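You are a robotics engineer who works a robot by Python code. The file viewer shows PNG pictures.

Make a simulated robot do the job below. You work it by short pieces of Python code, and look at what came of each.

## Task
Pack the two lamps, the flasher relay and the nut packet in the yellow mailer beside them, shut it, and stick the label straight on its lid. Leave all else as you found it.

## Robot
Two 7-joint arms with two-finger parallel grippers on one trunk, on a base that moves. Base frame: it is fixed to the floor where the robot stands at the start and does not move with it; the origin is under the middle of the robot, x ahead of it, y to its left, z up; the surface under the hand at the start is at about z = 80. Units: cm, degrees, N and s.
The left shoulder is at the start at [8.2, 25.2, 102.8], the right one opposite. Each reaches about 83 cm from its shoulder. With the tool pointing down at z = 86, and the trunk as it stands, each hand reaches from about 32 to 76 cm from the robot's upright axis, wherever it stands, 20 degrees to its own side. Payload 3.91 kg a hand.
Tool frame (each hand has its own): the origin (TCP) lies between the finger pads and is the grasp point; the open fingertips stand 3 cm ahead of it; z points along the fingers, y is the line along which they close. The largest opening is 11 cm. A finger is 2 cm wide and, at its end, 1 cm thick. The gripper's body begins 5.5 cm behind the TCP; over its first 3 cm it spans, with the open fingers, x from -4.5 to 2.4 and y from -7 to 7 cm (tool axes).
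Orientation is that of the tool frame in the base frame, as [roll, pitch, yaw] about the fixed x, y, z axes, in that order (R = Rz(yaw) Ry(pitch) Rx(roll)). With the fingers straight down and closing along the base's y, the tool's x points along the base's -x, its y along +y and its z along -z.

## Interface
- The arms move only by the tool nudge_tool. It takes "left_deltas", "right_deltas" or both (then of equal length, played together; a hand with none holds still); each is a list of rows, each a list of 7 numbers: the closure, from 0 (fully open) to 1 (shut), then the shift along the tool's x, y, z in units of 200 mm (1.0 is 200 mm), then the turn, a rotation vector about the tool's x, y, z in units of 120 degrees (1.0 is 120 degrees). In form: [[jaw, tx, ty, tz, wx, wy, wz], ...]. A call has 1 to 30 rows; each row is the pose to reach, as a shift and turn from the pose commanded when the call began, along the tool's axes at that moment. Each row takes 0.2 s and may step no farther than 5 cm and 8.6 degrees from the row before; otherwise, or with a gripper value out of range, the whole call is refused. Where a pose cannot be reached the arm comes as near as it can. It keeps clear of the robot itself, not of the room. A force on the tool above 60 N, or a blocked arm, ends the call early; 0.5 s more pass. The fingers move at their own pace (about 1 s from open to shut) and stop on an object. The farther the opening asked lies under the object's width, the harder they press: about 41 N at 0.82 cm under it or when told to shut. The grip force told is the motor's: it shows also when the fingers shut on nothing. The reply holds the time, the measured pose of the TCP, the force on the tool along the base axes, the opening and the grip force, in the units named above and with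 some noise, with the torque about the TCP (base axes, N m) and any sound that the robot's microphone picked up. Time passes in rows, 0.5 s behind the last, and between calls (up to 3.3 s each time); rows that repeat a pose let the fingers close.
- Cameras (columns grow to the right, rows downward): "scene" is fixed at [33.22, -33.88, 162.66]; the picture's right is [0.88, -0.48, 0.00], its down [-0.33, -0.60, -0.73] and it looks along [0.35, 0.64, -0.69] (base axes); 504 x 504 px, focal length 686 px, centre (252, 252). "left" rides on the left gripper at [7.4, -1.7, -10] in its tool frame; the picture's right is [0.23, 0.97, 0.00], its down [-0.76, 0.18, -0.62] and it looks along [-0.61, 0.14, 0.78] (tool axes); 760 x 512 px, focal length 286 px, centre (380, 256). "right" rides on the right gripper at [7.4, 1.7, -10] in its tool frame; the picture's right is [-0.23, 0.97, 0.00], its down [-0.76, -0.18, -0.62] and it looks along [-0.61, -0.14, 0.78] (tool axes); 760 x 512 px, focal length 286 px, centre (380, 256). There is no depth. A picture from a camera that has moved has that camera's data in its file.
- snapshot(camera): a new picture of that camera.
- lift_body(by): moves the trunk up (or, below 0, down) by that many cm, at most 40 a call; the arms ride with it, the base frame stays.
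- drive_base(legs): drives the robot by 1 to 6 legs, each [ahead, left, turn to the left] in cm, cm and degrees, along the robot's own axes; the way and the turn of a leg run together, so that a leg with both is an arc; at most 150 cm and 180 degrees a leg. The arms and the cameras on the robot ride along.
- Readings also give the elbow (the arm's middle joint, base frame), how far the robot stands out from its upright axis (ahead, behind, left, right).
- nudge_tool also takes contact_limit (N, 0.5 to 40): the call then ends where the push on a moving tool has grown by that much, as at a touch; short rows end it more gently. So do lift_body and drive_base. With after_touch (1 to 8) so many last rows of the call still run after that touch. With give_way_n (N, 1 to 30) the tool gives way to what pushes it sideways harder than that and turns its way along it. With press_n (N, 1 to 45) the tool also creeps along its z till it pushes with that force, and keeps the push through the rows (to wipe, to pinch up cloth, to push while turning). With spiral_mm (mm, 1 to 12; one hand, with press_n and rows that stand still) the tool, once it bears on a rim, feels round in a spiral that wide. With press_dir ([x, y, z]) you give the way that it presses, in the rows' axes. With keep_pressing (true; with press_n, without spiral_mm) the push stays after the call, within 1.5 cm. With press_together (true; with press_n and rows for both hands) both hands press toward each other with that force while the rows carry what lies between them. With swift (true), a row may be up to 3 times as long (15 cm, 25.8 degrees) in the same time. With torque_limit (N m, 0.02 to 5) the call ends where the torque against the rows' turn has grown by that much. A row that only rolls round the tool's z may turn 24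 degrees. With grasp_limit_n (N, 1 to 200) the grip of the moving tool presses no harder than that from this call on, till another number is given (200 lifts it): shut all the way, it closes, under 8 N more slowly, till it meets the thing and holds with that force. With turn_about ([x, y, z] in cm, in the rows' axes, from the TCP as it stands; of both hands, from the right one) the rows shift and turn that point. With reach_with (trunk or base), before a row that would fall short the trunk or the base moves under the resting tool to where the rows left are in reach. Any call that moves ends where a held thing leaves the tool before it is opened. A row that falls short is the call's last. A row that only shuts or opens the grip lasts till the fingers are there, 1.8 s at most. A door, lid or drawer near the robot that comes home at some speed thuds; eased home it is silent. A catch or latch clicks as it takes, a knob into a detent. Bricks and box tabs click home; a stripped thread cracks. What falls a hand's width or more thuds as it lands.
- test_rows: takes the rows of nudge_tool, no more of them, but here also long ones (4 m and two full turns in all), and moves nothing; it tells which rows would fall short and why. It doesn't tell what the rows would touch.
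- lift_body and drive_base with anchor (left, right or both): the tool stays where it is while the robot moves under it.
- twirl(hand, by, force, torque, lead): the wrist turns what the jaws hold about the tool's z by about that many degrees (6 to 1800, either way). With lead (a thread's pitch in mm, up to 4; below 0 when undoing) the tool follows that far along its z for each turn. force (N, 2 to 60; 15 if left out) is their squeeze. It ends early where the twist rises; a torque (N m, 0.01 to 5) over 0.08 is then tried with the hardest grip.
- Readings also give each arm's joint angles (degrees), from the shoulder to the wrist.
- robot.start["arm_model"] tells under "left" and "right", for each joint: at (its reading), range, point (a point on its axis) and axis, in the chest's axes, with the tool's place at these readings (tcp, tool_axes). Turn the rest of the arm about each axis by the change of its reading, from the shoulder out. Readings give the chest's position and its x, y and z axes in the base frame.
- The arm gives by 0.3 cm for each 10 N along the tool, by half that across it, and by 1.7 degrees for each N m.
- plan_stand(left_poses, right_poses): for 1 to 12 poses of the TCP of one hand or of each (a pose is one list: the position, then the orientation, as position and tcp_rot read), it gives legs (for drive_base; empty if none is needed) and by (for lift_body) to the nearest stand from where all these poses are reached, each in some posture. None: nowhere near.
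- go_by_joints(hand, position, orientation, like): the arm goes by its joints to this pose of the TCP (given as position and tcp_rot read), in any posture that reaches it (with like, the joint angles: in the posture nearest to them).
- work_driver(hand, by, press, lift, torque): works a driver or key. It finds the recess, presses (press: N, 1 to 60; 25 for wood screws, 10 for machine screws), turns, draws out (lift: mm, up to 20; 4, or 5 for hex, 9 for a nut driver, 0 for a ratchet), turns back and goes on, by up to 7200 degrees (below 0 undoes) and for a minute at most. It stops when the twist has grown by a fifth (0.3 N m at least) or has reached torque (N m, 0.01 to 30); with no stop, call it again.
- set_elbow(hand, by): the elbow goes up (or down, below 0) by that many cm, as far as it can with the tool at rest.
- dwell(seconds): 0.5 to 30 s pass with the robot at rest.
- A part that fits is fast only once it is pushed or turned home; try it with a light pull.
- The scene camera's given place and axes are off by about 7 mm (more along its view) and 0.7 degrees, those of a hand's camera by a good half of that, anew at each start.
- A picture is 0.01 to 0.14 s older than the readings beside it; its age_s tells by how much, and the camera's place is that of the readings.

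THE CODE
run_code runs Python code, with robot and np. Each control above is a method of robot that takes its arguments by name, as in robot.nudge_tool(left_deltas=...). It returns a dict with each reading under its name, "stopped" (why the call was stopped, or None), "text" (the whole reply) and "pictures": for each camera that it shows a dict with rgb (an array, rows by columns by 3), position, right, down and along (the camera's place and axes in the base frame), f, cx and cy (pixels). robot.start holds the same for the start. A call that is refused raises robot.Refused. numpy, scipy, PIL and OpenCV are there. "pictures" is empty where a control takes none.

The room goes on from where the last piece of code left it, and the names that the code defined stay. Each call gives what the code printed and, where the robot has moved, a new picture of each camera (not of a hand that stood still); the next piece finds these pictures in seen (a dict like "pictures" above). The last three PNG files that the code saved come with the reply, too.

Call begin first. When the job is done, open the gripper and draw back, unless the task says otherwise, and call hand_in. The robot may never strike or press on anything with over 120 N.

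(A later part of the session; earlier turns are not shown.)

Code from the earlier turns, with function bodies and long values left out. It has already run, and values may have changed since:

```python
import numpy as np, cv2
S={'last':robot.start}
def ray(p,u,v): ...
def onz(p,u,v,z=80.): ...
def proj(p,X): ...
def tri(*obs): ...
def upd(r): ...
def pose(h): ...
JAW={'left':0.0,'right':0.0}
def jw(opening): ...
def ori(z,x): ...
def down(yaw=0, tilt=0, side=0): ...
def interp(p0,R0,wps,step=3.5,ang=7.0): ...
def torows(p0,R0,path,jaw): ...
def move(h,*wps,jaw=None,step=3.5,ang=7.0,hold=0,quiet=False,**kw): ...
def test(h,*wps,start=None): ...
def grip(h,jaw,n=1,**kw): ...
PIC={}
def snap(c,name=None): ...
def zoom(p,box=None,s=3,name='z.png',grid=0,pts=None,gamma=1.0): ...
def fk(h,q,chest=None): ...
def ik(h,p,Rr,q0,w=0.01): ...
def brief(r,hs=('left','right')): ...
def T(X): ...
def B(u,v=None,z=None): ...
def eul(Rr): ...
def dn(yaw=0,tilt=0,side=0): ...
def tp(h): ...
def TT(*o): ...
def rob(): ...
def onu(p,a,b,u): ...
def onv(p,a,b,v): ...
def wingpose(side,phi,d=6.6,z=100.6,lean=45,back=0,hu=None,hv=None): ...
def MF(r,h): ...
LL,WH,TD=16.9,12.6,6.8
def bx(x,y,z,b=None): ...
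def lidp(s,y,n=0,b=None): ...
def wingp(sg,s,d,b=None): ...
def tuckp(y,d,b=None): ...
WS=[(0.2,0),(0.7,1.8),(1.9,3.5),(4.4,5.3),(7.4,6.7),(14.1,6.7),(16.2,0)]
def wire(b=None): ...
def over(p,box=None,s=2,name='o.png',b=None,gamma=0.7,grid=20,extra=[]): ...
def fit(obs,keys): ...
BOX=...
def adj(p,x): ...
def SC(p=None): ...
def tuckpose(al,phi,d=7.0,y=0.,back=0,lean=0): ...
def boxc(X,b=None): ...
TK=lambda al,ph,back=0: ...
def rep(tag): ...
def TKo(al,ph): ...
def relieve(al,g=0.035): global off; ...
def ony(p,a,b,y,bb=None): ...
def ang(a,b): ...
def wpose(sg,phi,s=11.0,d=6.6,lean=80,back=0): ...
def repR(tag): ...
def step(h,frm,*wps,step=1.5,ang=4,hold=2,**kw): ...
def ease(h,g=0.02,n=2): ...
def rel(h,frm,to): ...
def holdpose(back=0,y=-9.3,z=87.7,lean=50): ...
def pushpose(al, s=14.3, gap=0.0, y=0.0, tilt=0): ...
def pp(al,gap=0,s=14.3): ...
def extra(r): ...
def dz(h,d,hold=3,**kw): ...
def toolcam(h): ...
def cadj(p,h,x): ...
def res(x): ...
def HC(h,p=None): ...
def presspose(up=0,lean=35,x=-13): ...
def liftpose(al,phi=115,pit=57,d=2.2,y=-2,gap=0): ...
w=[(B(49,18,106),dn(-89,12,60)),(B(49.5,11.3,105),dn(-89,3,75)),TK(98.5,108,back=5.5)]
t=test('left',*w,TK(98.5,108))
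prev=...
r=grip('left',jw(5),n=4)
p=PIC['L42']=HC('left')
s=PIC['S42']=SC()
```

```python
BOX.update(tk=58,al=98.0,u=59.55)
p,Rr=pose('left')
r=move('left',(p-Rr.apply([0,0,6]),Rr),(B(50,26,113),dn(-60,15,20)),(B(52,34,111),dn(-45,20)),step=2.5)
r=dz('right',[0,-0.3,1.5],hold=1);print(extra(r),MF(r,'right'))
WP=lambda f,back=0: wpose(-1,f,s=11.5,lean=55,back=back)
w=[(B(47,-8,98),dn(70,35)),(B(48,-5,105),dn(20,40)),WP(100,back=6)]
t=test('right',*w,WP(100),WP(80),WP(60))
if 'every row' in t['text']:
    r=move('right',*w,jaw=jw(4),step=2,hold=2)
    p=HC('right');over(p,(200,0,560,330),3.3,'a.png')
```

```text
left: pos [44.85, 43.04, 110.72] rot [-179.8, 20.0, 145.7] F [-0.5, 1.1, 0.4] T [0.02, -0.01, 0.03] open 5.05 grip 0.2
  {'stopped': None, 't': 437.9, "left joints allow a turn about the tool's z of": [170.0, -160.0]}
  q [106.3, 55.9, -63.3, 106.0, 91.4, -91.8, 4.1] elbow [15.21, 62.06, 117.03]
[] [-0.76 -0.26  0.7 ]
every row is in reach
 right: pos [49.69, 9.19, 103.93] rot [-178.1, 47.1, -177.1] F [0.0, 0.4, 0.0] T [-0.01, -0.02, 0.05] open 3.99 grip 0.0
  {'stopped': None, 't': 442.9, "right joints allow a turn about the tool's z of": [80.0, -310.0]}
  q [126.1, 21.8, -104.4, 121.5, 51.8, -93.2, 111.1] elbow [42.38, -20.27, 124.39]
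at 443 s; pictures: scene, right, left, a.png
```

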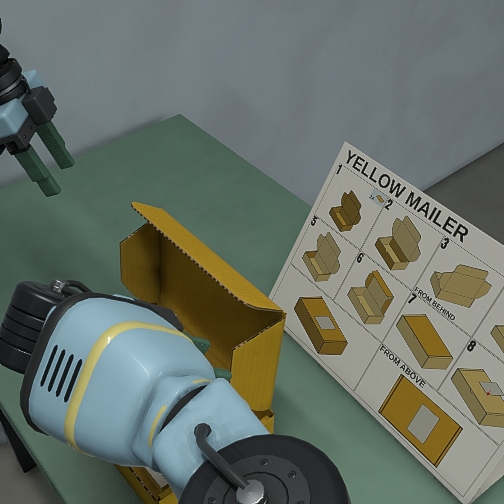

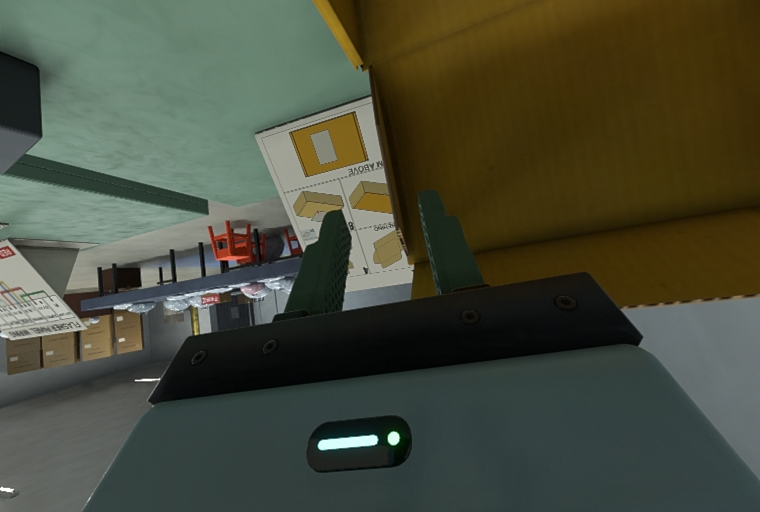

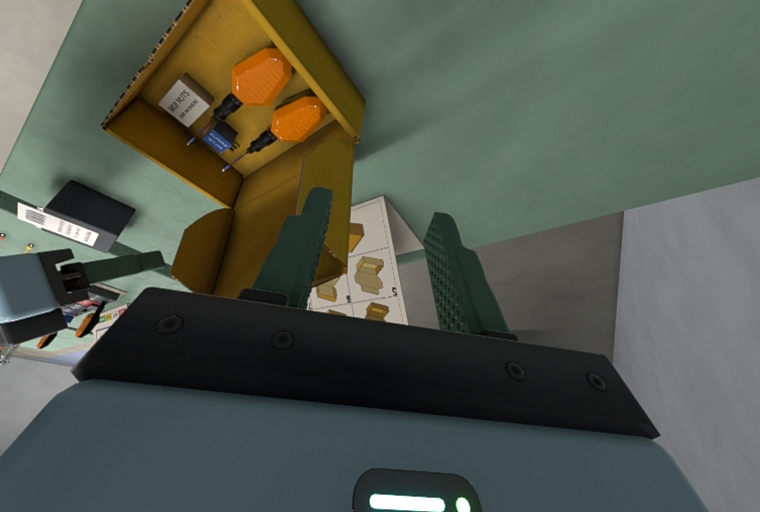

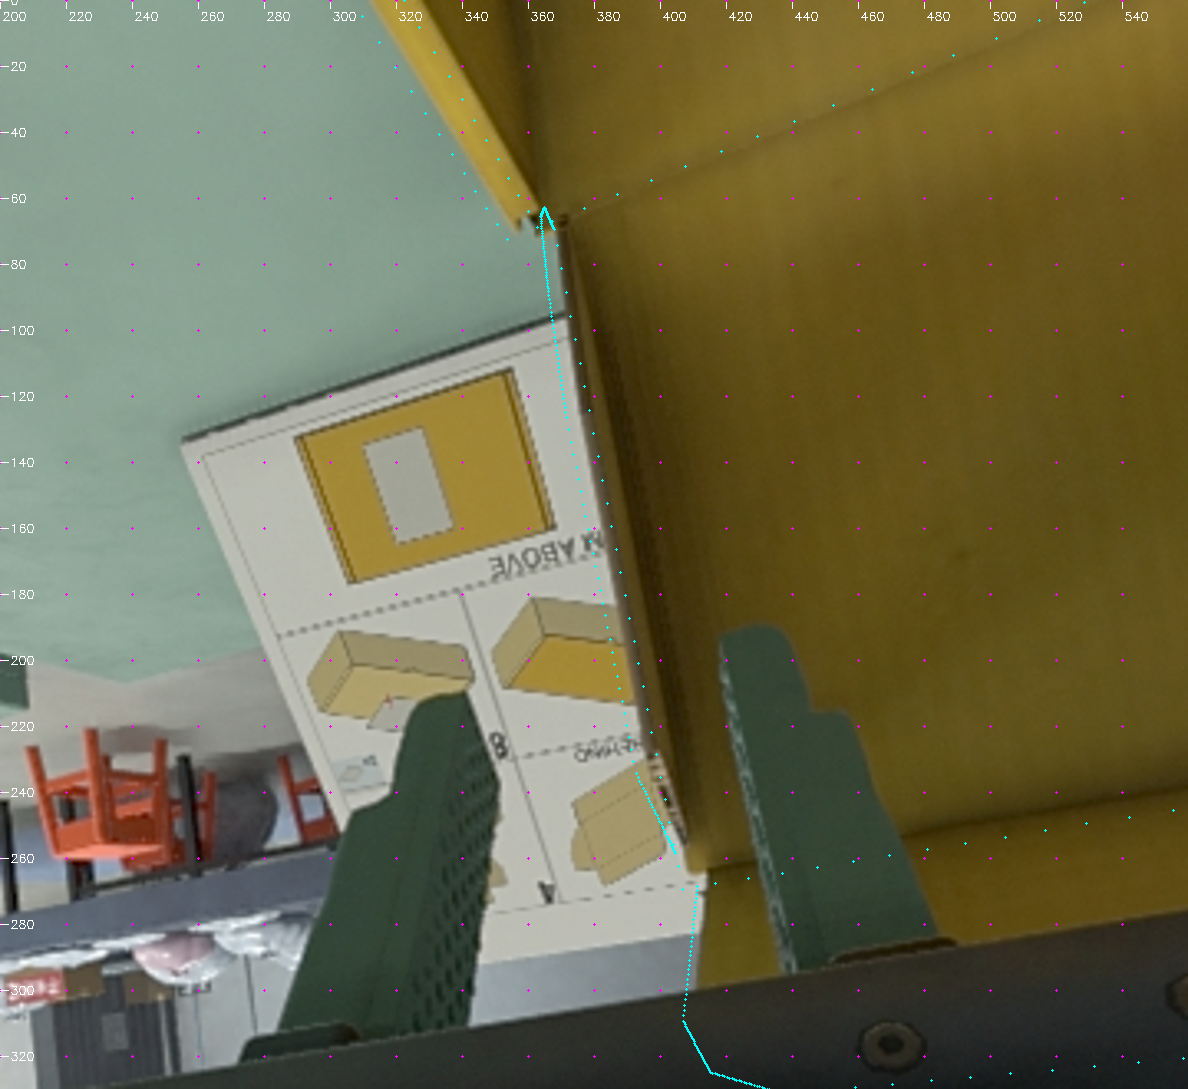

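```python
BOX.update(v=10.62,wr=100.5)
r=move('right',WP(100.5),step=1.5,contact_limit=4,hold=1)
if not r['stopped']:
    r=grip('right',1.0,n=3,grasp_limit_n=8)
    prev=100.5
    for f in(88,76,64,78,92):
        r=step('right',WP(prev),WP((prev+f)/2),WP(f),hold=3);prev=f
        if repR(f):break
    r=grip('right',jw(4),n=3)
    p,Rr=pose('right')
    r=move('right',(p-Rr.apply([0,0,6]),Rr),step=2,hold=2)
    p=PIC['R43']=HC('right');over(p,(280,0,640,330),3.3,'a.png',b=dict(BOX,wr=92))
```

```text
right: pos [54.0, 9.46, 99.91] rot [-178.0, 47.0, -177.5] F [0.5, 0.5, -0.3] T [0.0, -0.04, -0.03] open 3.99 grip 0.0
  {'stopped': None, 't': 445.7, "right joints allow a turn about the tool's z of": [150.0, -300.0]}
  q [121.0, 21.4, -108.2, 112.7, 45.7, -86.4, 108.0] elbow [42.57, -20.05, 121.52]
 right: pos [53.95, 9.42, 99.91] rot [-177.9, 47.1, -177.3] F [-0.7, 0.4, -0.5] T [-0.02, -0.03, 0.0] open 0.22 grip 10.5
  {'stopped': None, 't': 448.9, "right joints allow a turn about the tool's z of": [150.0, -300.0]}
  q [120.9, 21.6, -108.2, 113.0, 45.4, -86.3, 108.0] elbow [42.97, -19.89, 121.79]
88 [54.75 -2.25 99.86] FR [ 0.32 -0.6   0.2 ] TR [-0.07 -0.03 -0.04] 0.27 [123.2, 29.5, -109.9, 118.4, 42.2, -74.6, 99.8] [ 36.59 -32.05 121.76]
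76 [55.   -3.77 99.73] FR [-0.04 -0.07  0.11] TR [-0.04 -0.02 -0.04] 0.27 [124.3, 37.3, -112.0, 120.7, 39.8, -60.6, 89.8] [ 34.37 -36.21 121.89]
64 [55.48 -4.9  99.78] FR [-0.48  0.06  0.4 ] TR [-0.09 -0.    0.  ] 0.27 [125.2, 43.7, -113.8, 119.2, 43.4, -44.9, 75.4] [ 32.26 -39.2  121.82]
78 [54.76 -3.44 99.93] FR [ 0.89 -1.47  0.43] TR [-0.15 -0.08 -0.13] 0.27 [123.2, 36.2, -111.0, 120.5, 39.8, -63.5, 91.4] [ 34.85 -35.28 121.5 ]
92 [54.69 -1.8  99.91] FR [-0.25 -0.28 -0.03] TR [ 0.01 -0.    0.  ] 0.27 [122.6, 26.9, -109.3, 117.0, 43.1, -78.7, 102.8] [ 37.13 -30.66 122.04]
 right: pos [54.04, 8.57, 99.91] rot [-180.0, 47.0, -170.6] F [-0.3, 0.8, -0.3] T [0.02, 0.01, 0.02] open 3.97 grip 0.0
  {'stopped': None, 't': 457.8, "right joints allow a turn about the tool's z of": [150.0, -300.0]}
  q [122.6, 26.9, -109.3, 117.0, 43.1, -78.7, 102.8] elbow [42.26, -23.09, 122.04]
 right: pos [49.86, 7.82, 104.16] rot [-180.0, 47.0, -170.6] F [-0.1, -0.1, -0.9] T [0.0, -0.02, 0.0] open 3.97 grip 0.1
  {'stopped': None, 't': 459.0, "right joints allow a turn about the tool's z of": [110.0, -310.0]}
  q [128.2, 28.0, -105.8, 126.0, 49.4, -85.2, 105.5] elbow [41.66, -23.86, 124.3]
at 459 s; pictures: scene, right, a.png
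```

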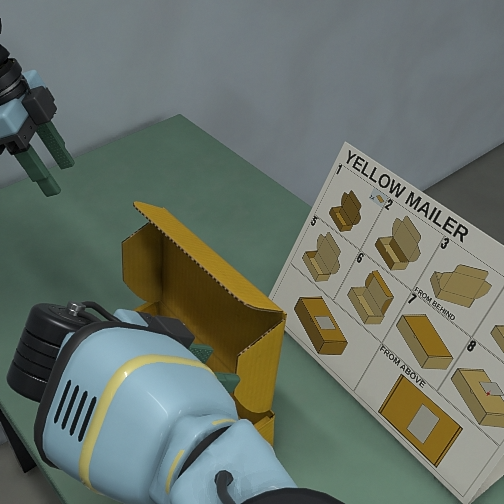

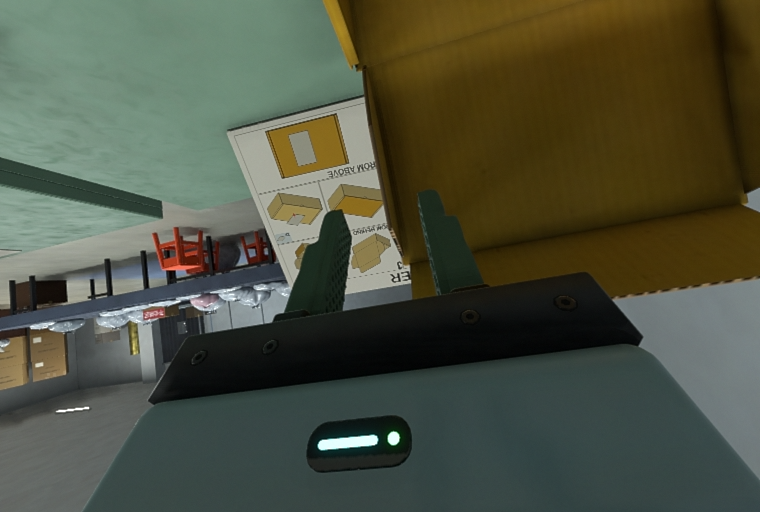

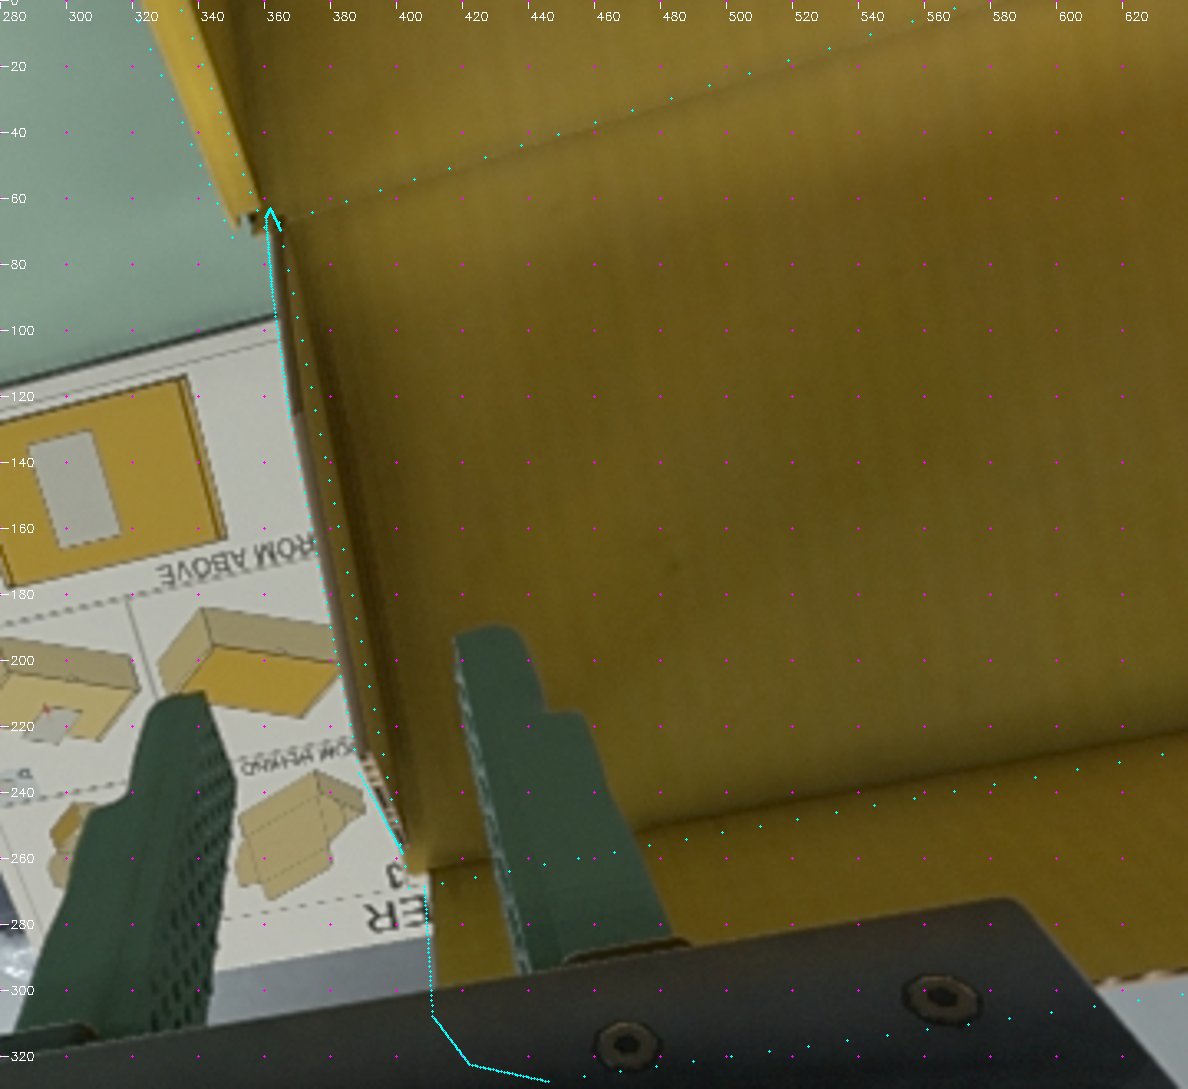

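```python
BOX.update(wr=93,u=59.3,v=10.65,yaw=0.6)
r=move('right',(B(47,-8,101),dn(45,38)),(B(46,-7,96),dn(90,36)),presspose(2.5),jaw=jw(6),step=2,hold=2)
p=PIC['R44']=HC('right');over(p,(100,40,560,330),3,'a.png')
q=PIC['L44']=HC('left');over(q,(80,0,420,330),3.3,'b.png')
```

```text
right: pos [46.41, 3.62, 92.22] rot [180.0, 34.8, -78.7] F [0.1, 0.9, -0.5] T [0.02, 0.01, -0.01] open 5.93 grip 0.0
  {'stopped': None, 't': 462.8, "right joints allow a turn about the tool's z of": [240.0, -130.0]}
  q [118.9, 46.6, -115.7, 111.0, 109.7, -39.1, -40.4] elbow [38.11, -34.11, 118.92]
at 463 s; pictures: scene, right, a.png, b.png
```

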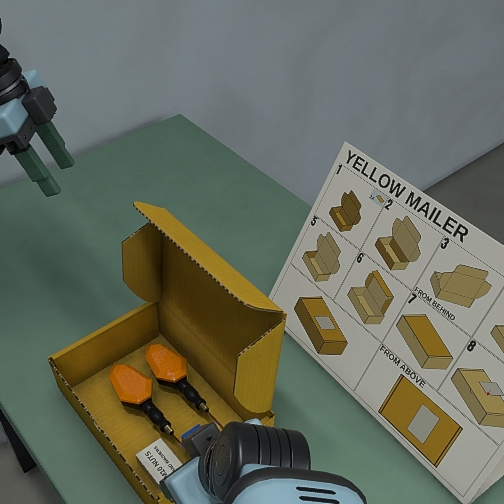

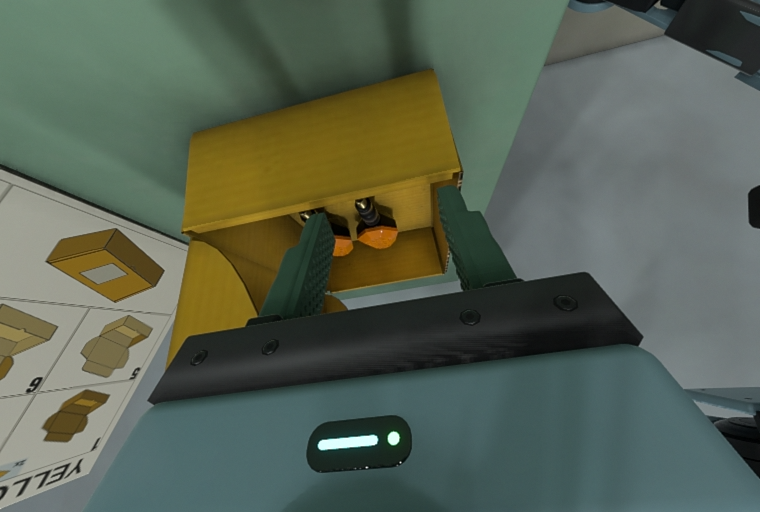

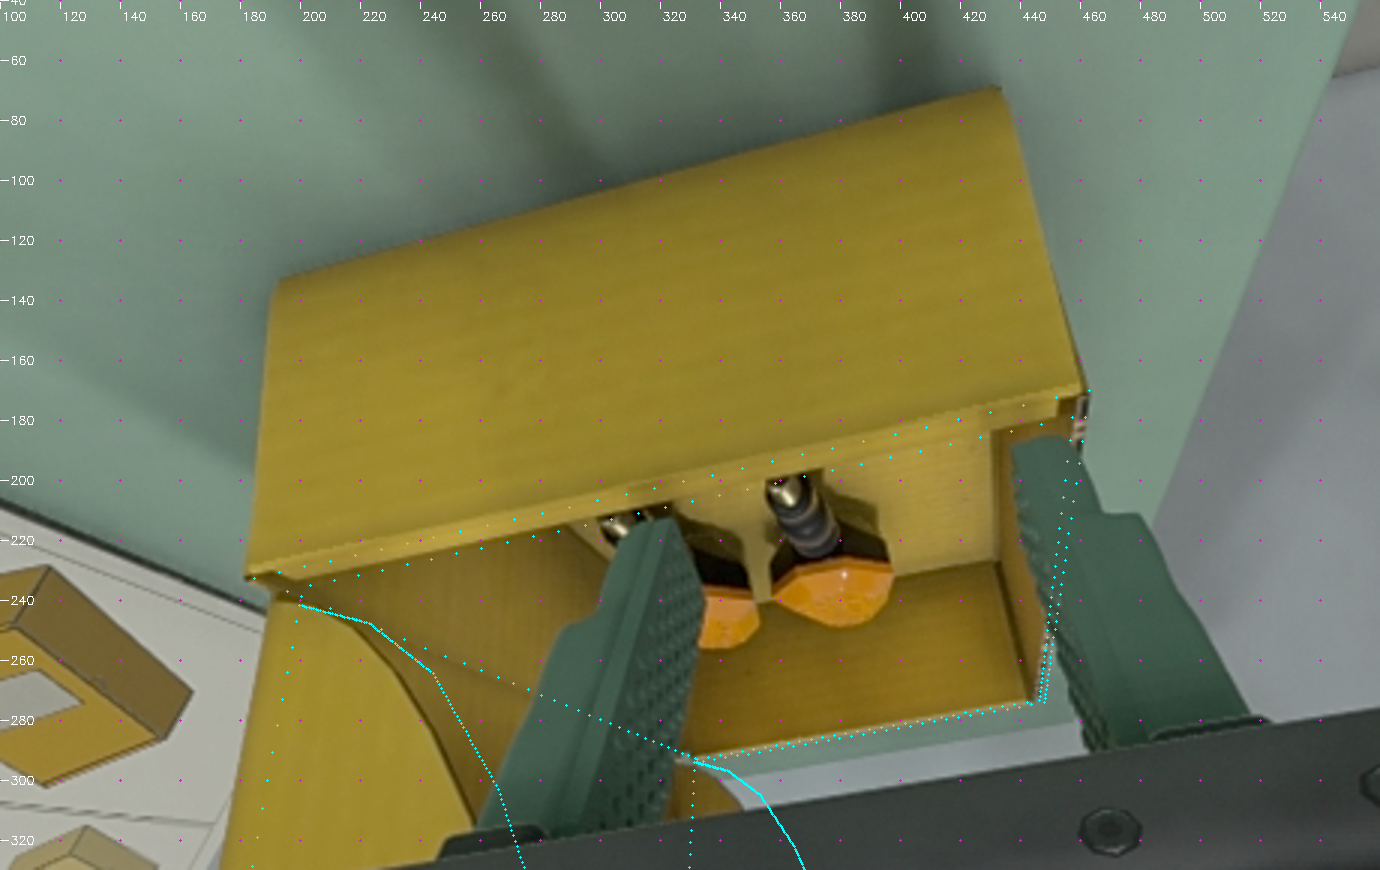

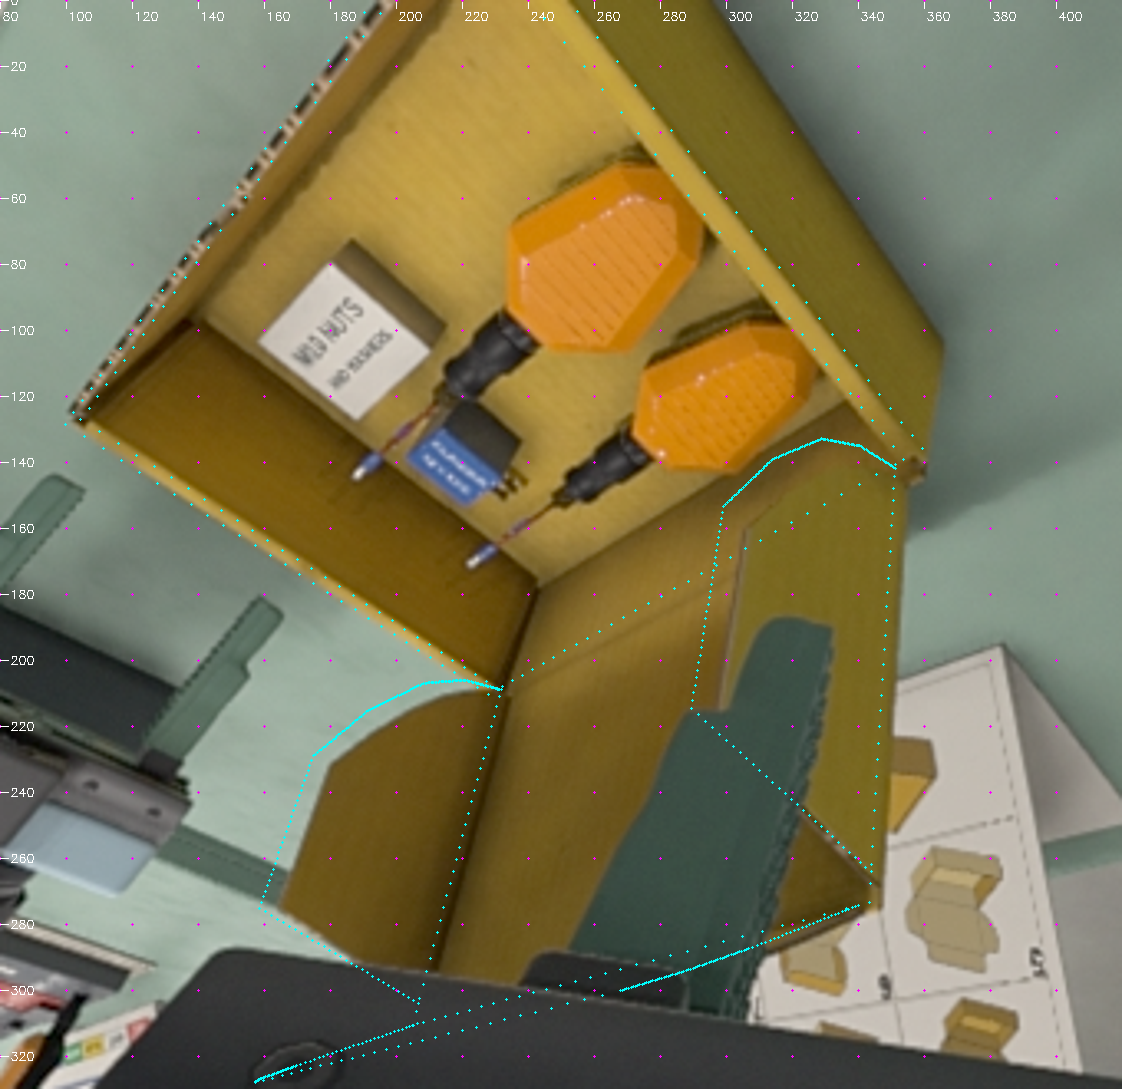

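```python
BOX.update(v=10.55)
r=move('right',presspose(2.0),step=0.5,quiet=True)
r=move('right',presspose(-0.6),step=0.5,contact_limit=3,quiet=True)
print(boxc(pose('right')[0]),boxc(presspose(0)[0]))
p,Rr=pose('right')
r=upd(robot.nudge_tool(right_deltas=[[JAW['right'],0,0,0,0,0,0]]*8,press_n=14,press_dir=list(map(float,Rr.inv().apply([0,0,-1]))),keep_pressing=True));print(MF(r,'right'),extra(r))
BOX.update(u=59.55)
w=[(B(61,30,114),dn(-20,12)),(B(64.5,18,114),dn(0,8)),(B(65,10.6,112),dn(0.6,3)),pp(98,gap=1.5)]
t=test('left',*w)
```

```text
right: pos [46.65, 3.51, 89.82] rot [-179.9, 34.8, -78.7] F [-0.3, 0.1, 0.3] T [0.02, 0.03, 0.01] open 5.93 grip 0.2
  {'stopped': "stopped in row 5 (right hand): the force on the tool changed by as much as was asked; the commanded pose now lies on the row's line, as far along as the tool got", 't': 465.1, "right joints allow a turn about the tool's z of": [240.0, -130.0], 'stopped in row 5 (right hand)': "the force on the tool changed by as much as was asked; the commanded pose now lies on the row's line, as far along as the tool got"}
  q [115.7, 46.1, -115.7, 109.4, 108.2, -37.7, -41.5] elbow [38.67, -33.17, 117.86]
[-12.99 -15.79  89.82] [-13.   -15.69  89.8 ]
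[-0.55 -1.41 12.73] []
every row is in reach
at 467 s; pictures: scene, right
```

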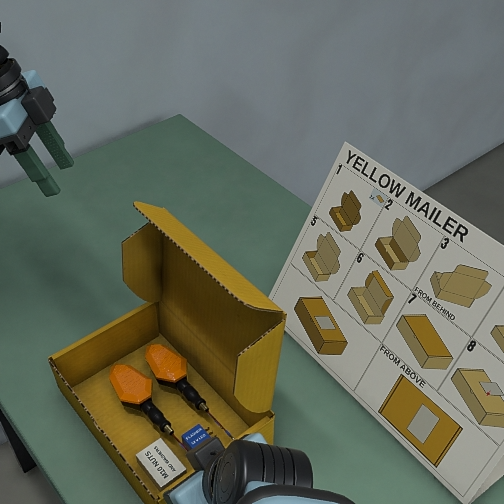

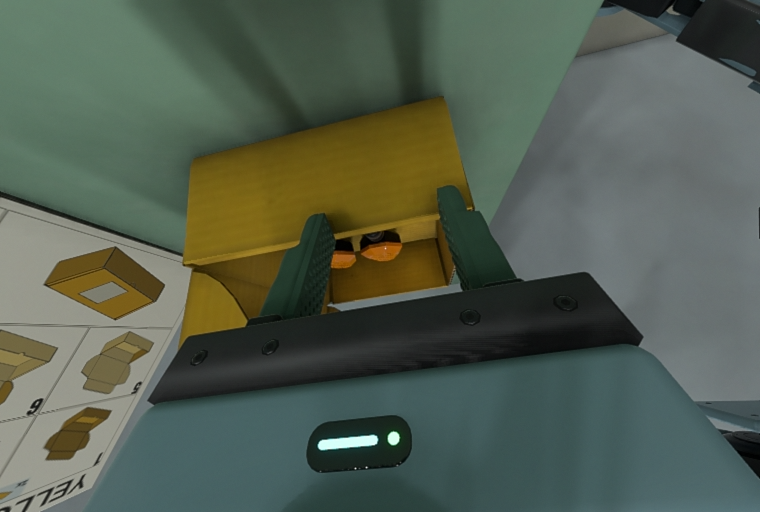

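```python
r=move('left',*w[:3],jaw=jw(4),step=2.5,quiet=True)
r=move('left',w[3],step=1.5,contact_limit=3,hold=1);rep('behind')
if not r['stopped']:
    prev=pp(98,gap=1.5)
    for al in(90,80,70,60,52,44,36,28,22):
        if al==80: BOX['u']=59.35
        r=step('left',prev,pp(al+4),pp(al),step=0.6,hold=2);prev=pp(al)
        rep(al)
        if r['stopped'] or np.linalg.norm(MF(r,'left'))>3.5:break
s=SC();over(s,(0,240,330,504),4,'s.png',b=dict(BOX,al=al))
```

```text
left: pos [61.27, 22.93, 104.7] rot [-179.7, 0.2, -168.2] F [0.1, 0.0, 0.3] T [0.0, 0.0, 0.0] open 3.99 grip 0.1
  {'stopped': None, 't': 473.7, "left joints allow a turn about the tool's z of": [210.0, -130.0]}
  q [114.4, -1.7, -77.1, 39.4, 81.2, -99.1, 41.1] elbow [33.47, 35.48, 119.17]
behind [ 64.5   10.93 104.7 ] FL [ 0.1  -0.02  0.3 ] TL [0. 0. 0.] FR [-1.72 -1.5  12.4 ] 3.99 [114.4, -1.7, -77.1, 39.4, 81.2, -99.1, 41.1] [ 39.58  28.51 119.17]
90 [ 60.54  10.8  105.  ] FL [-0.1  -0.59 -0.03] TL [ 0.02 -0.01 -0.03] FR [-1.61 -1.29 14.23] 3.99 [112.2, 5.6, -75.6, 58.5, 82.0, -101.9, 52.6] [ 39.75  32.43 118.03]
80 [ 57.84  10.66 104.82] FL [ 0.42 -0.14 -0.07] TL [-0.01 -0.02 -0.02] FR [-1.74 -1.7  14.22] 3.99 [110.7, 9.0, -74.7, 68.4, 82.5, -103.1, 58.8] [ 39.66  34.71 117.25]
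70 [ 55.55  10.71 104.08] FL [ 0.76 -0.39  0.3 ] TL [ 0.01 -0.01  0.01] FR [-1.1  -1.54 13.7 ] 3.99 [109.9, 11.7, -75.4, 76.3, 83.8, -102.9, 64.1] [ 39.18  36.09 116.52]
60 [ 53.31  10.64 103.25] FL [ 0.87 -0.41  0.36] TL [ 0.03 -0.04 -0.03] FR [-0.87 -1.48 14.03] 3.99 [108.2, 13.5, -75.3, 82.9, 83.7, -103.0, 68.6] [ 38.94  37.26 115.54]
52 [ 51.61  10.75 102.21] FL [0.46 0.32 0.93] TL [ 0.05 -0.03 -0.04] FR [-0.44 -1.09 13.69] 3.99 [106.6, 15.0, -75.4, 87.9, 83.4, -102.7, 71.9] [ 39.08  38.12 114.61]
44 [ 50.12  10.6  100.77] FL [ 0.47 -0.52  1.37] TL [-0.   -0.01  0.02] FR [-0.55 -0.87 13.48] 3.99 [104.9, 16.0, -75.9, 91.6, 82.6, -102.0, 74.4] [ 39.09  38.56 113.6 ]
36 [48.8  10.56 99.17] FL [0.36 0.63 1.18] TL [ 0.02  0.01 -0.02] FR [-0.41 -1.25 13.56] 3.99 [103.6, 17.0, -77.6, 94.7, 82.1, -100.4, 76.5] [ 38.57  39.14 113.15]
28 [47.69 10.55 97.58] FL [0.75 0.14 0.79] TL [ 0.02 -0.01 -0.01] FR [-0.32 -0.7  13.96] 4.0 [101.7, 17.6, -78.5, 97.2, 80.6, -99.3, 78.2] [ 38.27  39.78 112.33]
22 [46.98 10.6  96.23] FL [ 0.43 -0.18  0.85] TL [-0.02  0.01  0.01] FR [-0.09 -1.12 13.48] 3.98 [100.3, 18.1, -79.2, 98.7, 79.4, -98.5, 79.2] [ 37.83  39.66 111.16]
at 487 s; pictures: scene, left, s.png
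```

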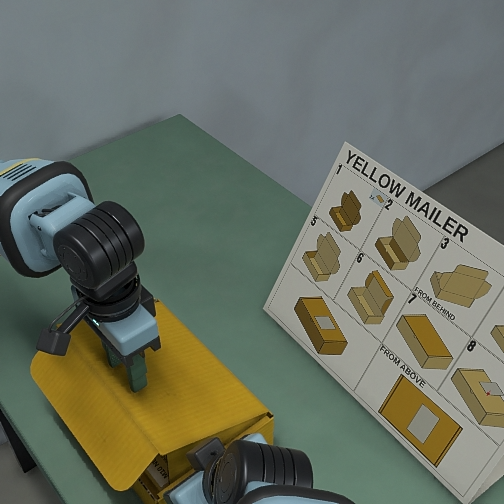

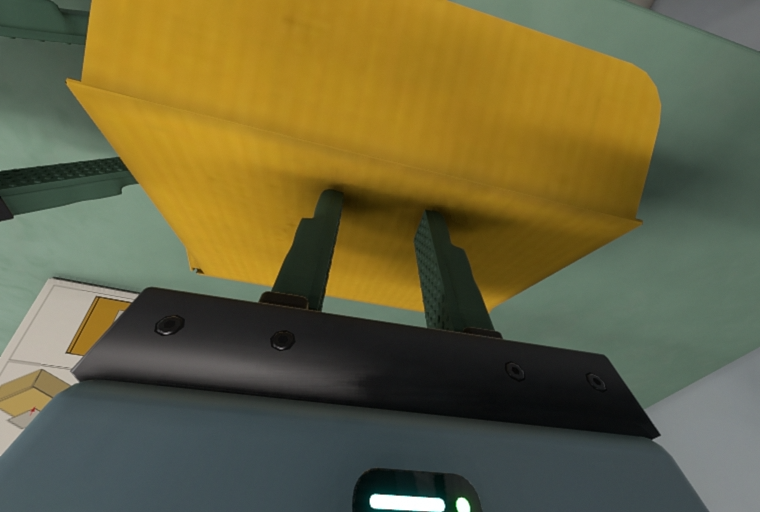

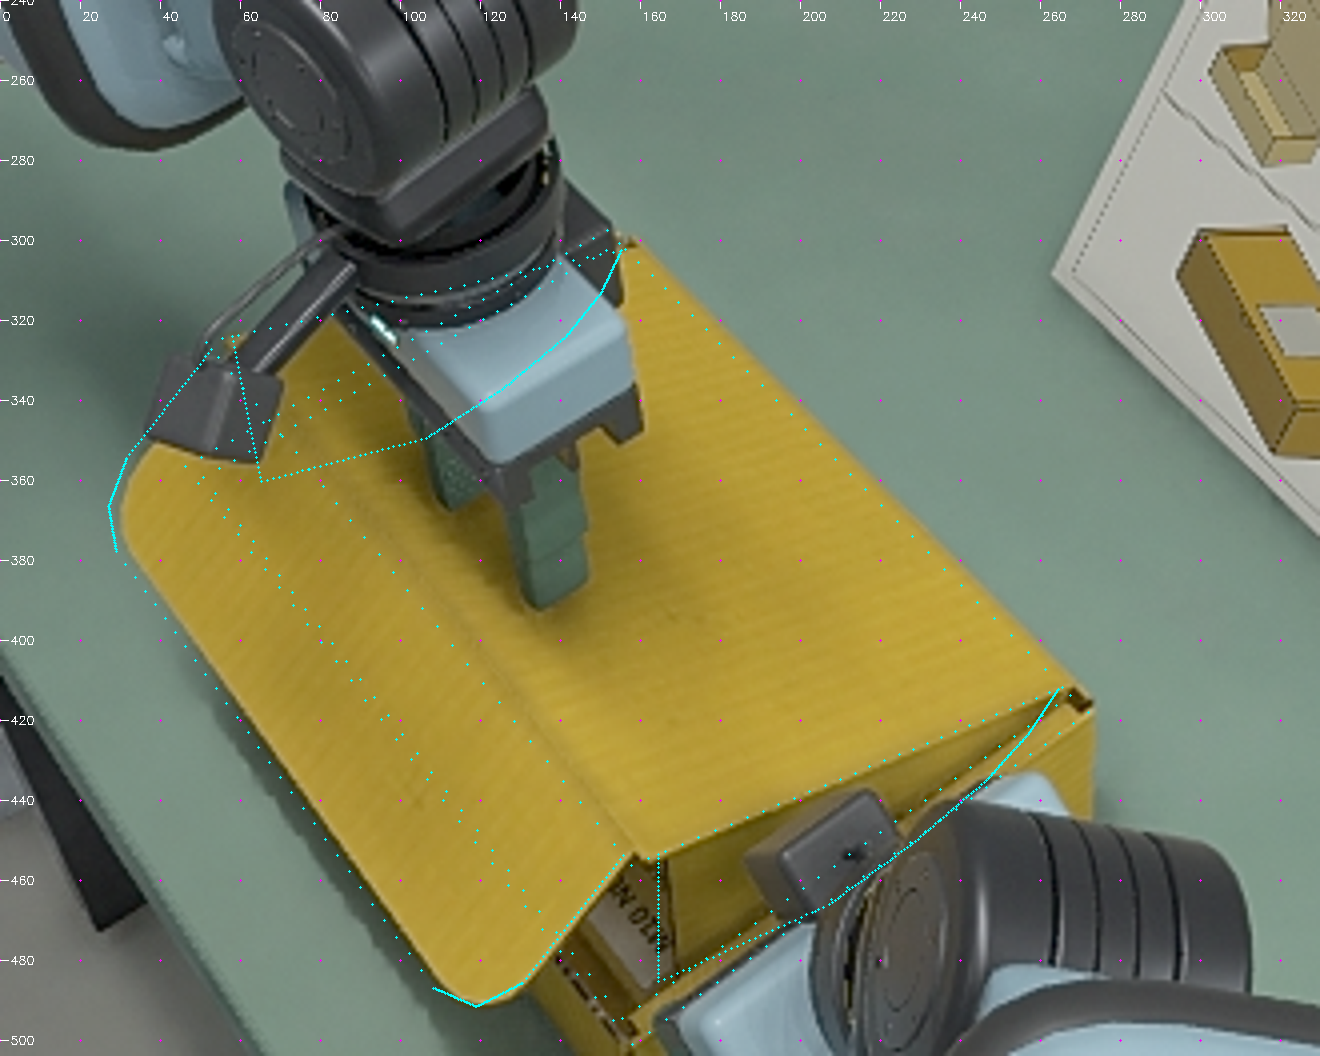

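```python
print(BOX, TK)
print(tp('left'), tp('right'))
```

```text
{'u': 59.35, 'v': 10.55, 'yaw': 0.6, 'al': 98.0, 'tk': 58, 'wl': 92.5, 'wr': 93, 'W': 13.85, 'D': 17.7, 'H': 87.5} <function <lambda> at 0x7f22c49b3ba0>
[46.98 10.6  96.23] [46.52 -5.28 89.61]
at 487 s; pictures: none, as the robot has not moved
```

```python
r=move('left',pp(30),pp(38,gap=1.5),step=1.0,hold=3)
print(extra(r))
p=SC()
b=dict(BOX,al=35,tk=58)
over(p,(120,120,400,400),3,'o.png',b=b)
print(JAW)
```

```text
left: pos [47.1, 19.62, 100.45] rot [-179.9, 0.0, -168.3] F [0.7, -0.6, 0.4] T [-0.01, -0.02, 0.01] open 3.98 grip 0.1
  {'stopped': None, 't': 488.5, "left joints allow a turn about the tool's z of": [240.0, -100.0]}
  q [104.5, 15.7, -76.3, 91.2, 82.4, -101.6, 74.4] elbow [30.87, 45.25, 113.71]
[]
{'left': 0.6363636363636364, 'right': 0.4545454545454546}
at 489 s; pictures: scene, left, o.png
```

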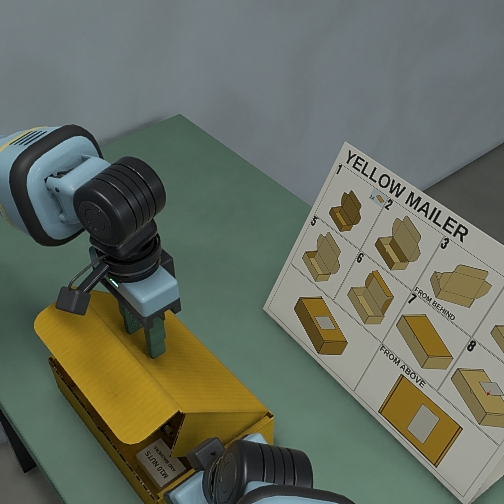

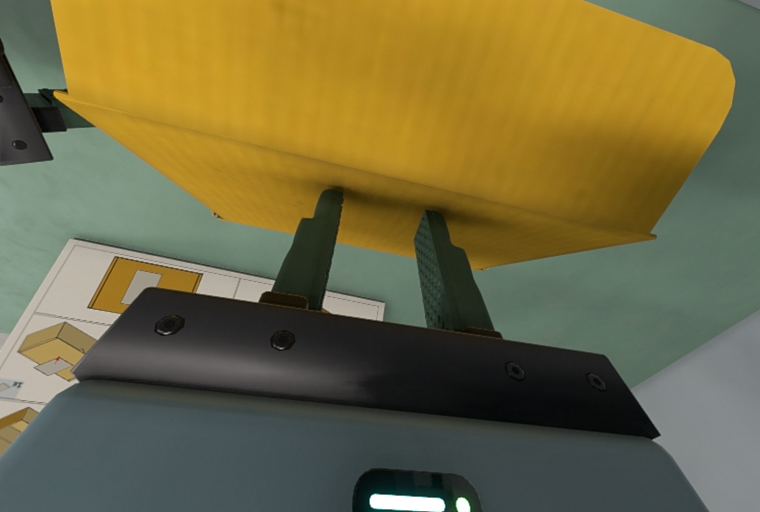

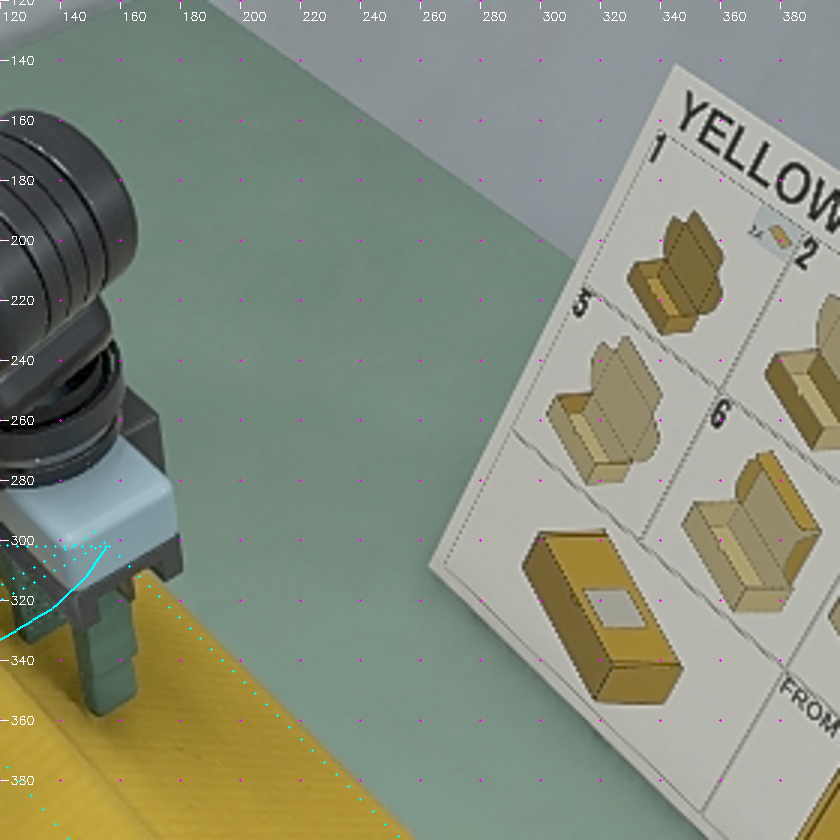

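```python
p=SC()
b=dict(BOX,al=34,tk=58)
over(p,(20,270,290,504),4,'o.png',b=b)
over(HC('left'),None,1.5,'o2.png',b=b)
```

```text
at 489 s; pictures: o.png, o2.png
```

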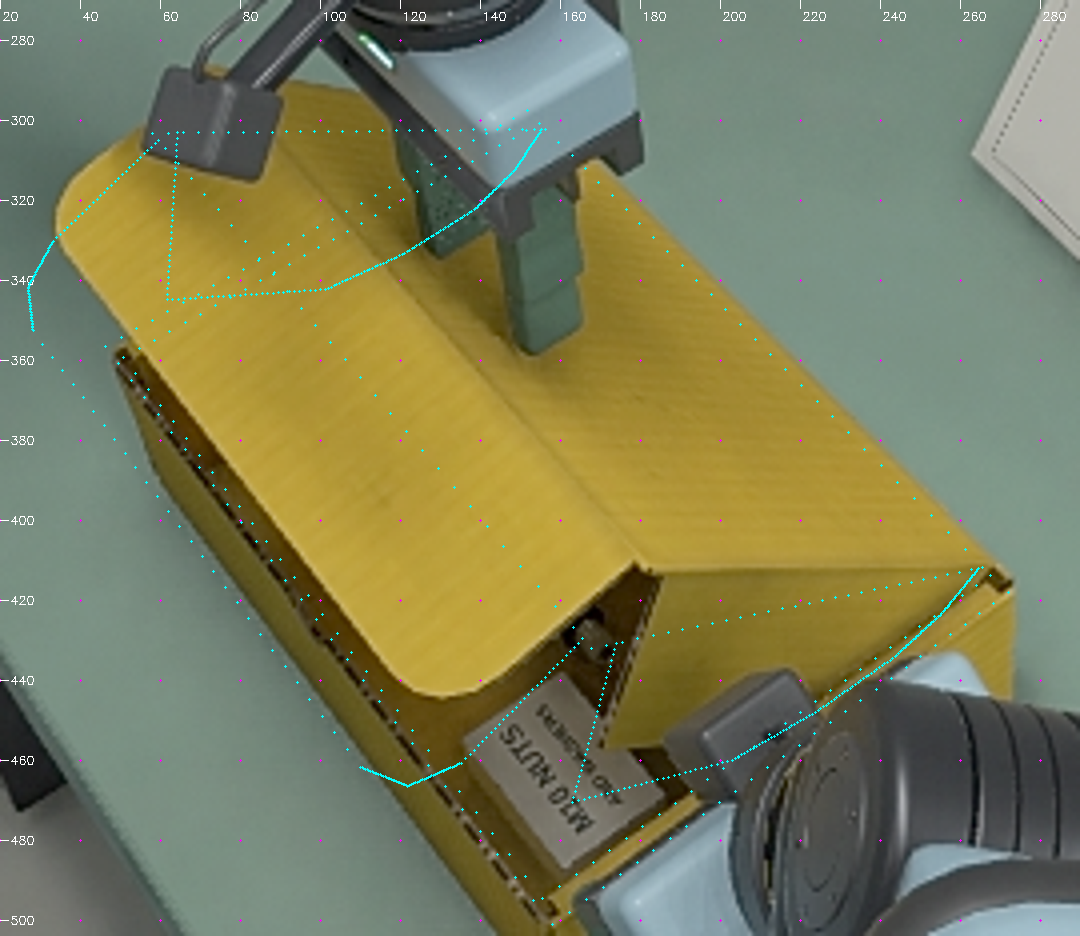

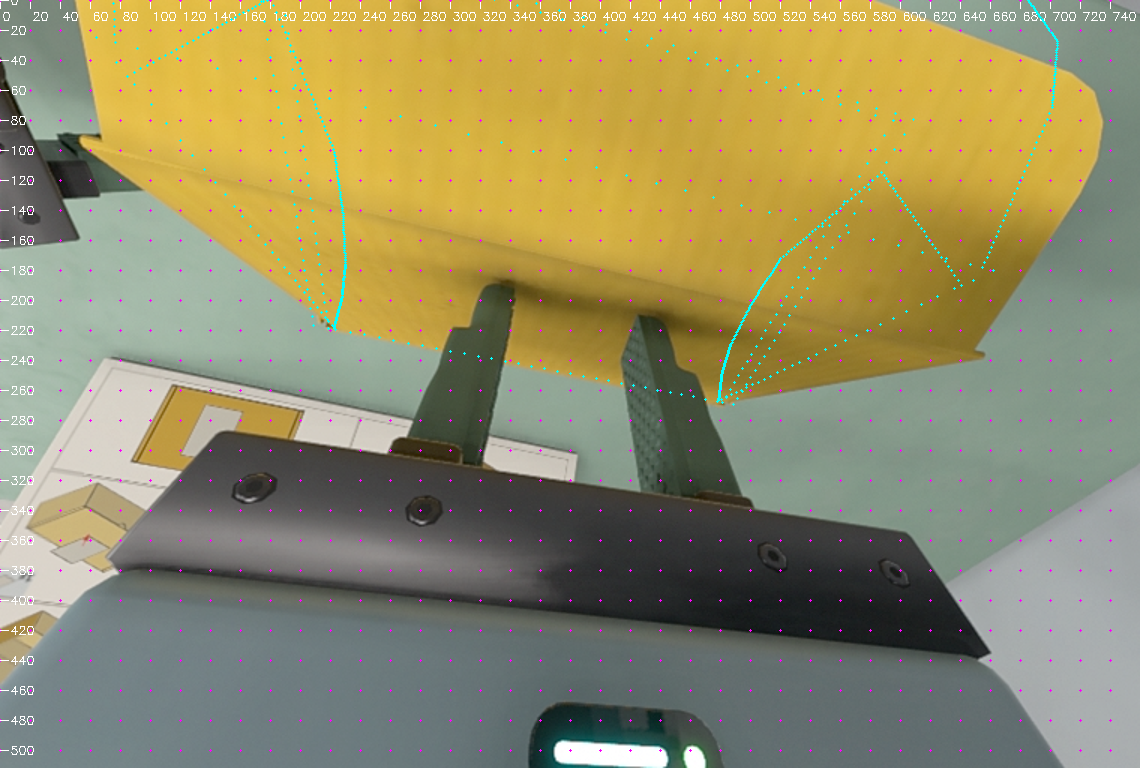

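```python
print(WS,TD,WH)
r=move('left',pp(50,gap=0.5),pp(56,gap=0.8),step=1.0,hold=3)
print(extra(r))
p=SC()
b=dict(BOX,al=54,tk=58)
over(p,(20,240,290,504),4,'o.png',b=b)
```

```text
[(0.2, 0), (0.7, 1.8), (1.9, 3.5), (4.4, 5.3), (7.4, 6.7), (14.1, 6.7), (16.2, 0)] 6.8 12.6
 left: pos [50.34, 20.54, 103.21] rot [180.0, 0.1, -168.7] F [-0.3, 0.2, 0.5] T [-0.01, 0.02, 0.0] open 3.98 grip 0.0
  {'stopped': None, 't': 490.2, "left joints allow a turn about the tool's z of": [240.0, -100.0]}
  q [107.5, 13.4, -74.8, 82.6, 83.1, -103.2, 67.8] elbow [31.15, 44.04, 115.53]
[]
at 490 s; pictures: scene, left, o.png
```

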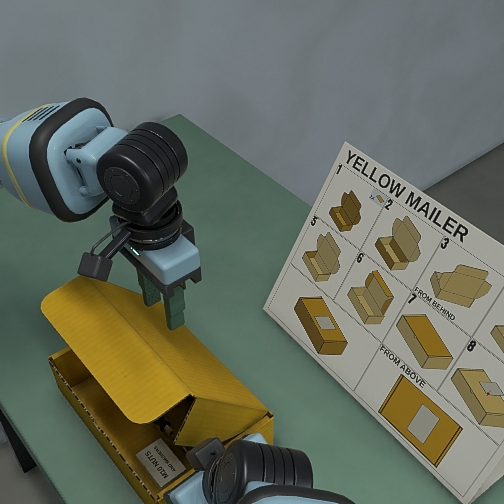

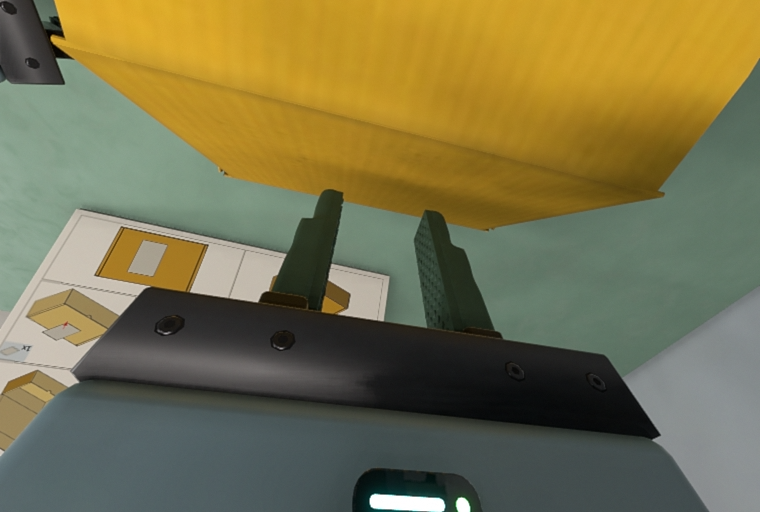

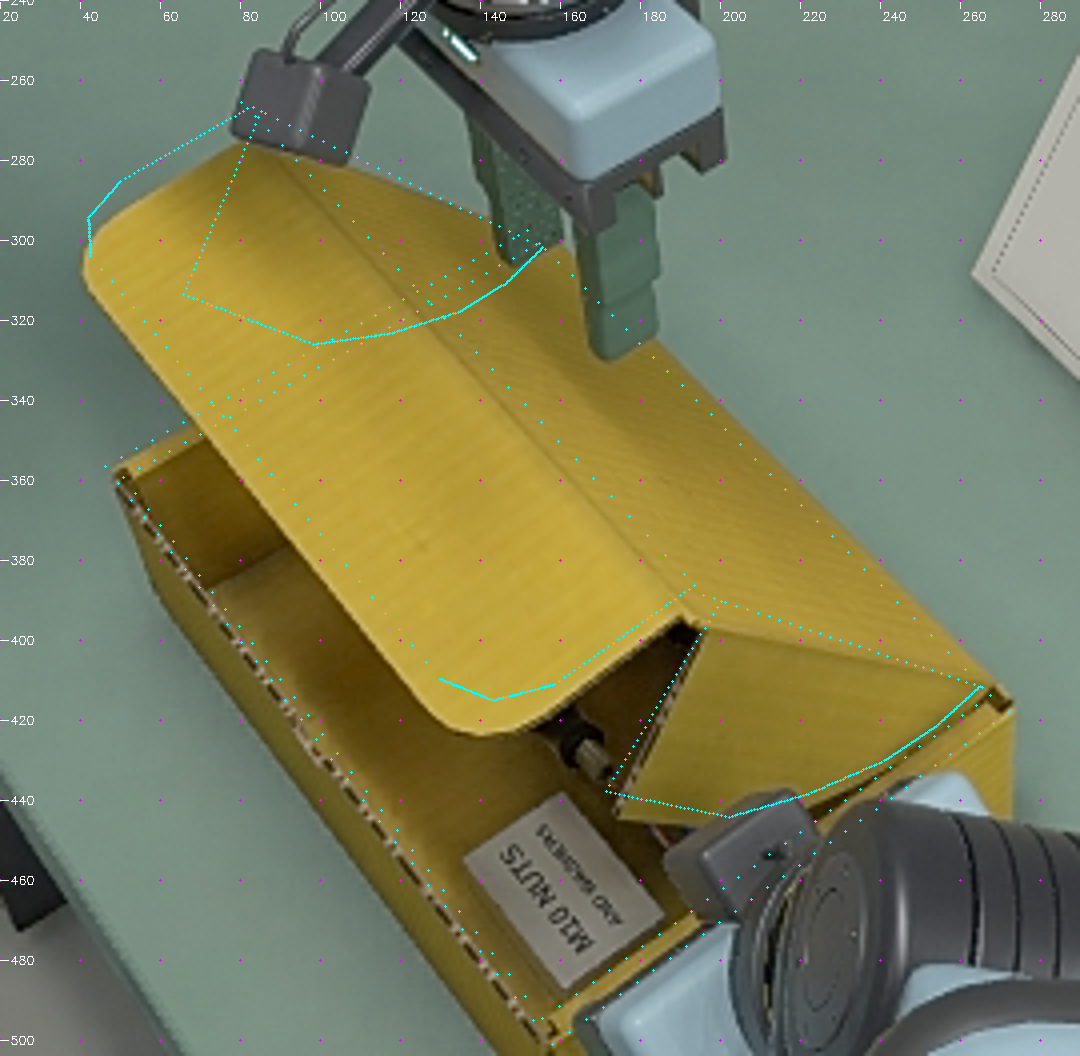

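```python
BOX['u']=59.5
LP=lambda al,phi,gap=0,y=-2: liftpose(al,phi,pit=57,d=4.0,y=y,gap=gap)
path=[(44,60),(38,63),(32,67),(29,74),(28,85),(27,100),(26.5,104),(18.5,104)]
p,Rr=pose('left')
up=(p+B(0,0,4.0),Rr)
for w in [LP(50,58,2.5)]+[LP(*a) for a in path]: print(T(w[0]).round(2))
test('left',up,LP(50,58,3.5),LP(50,58,1.0),*[LP(*a) for a in path])
```

```text
[ 41.46   8.36 105.52]
[ 40.65   8.35 101.01]
[39.77  8.34 98.79]
[39.19  8.34 96.47]
[39.17  8.34 95.15]
[39.65  8.34 94.33]
[40.51  8.35 93.56]
[40.74  8.35 93.33]
[40.37  8.35 91.02]
every row is in reach
at 490 s; pictures: scene
```

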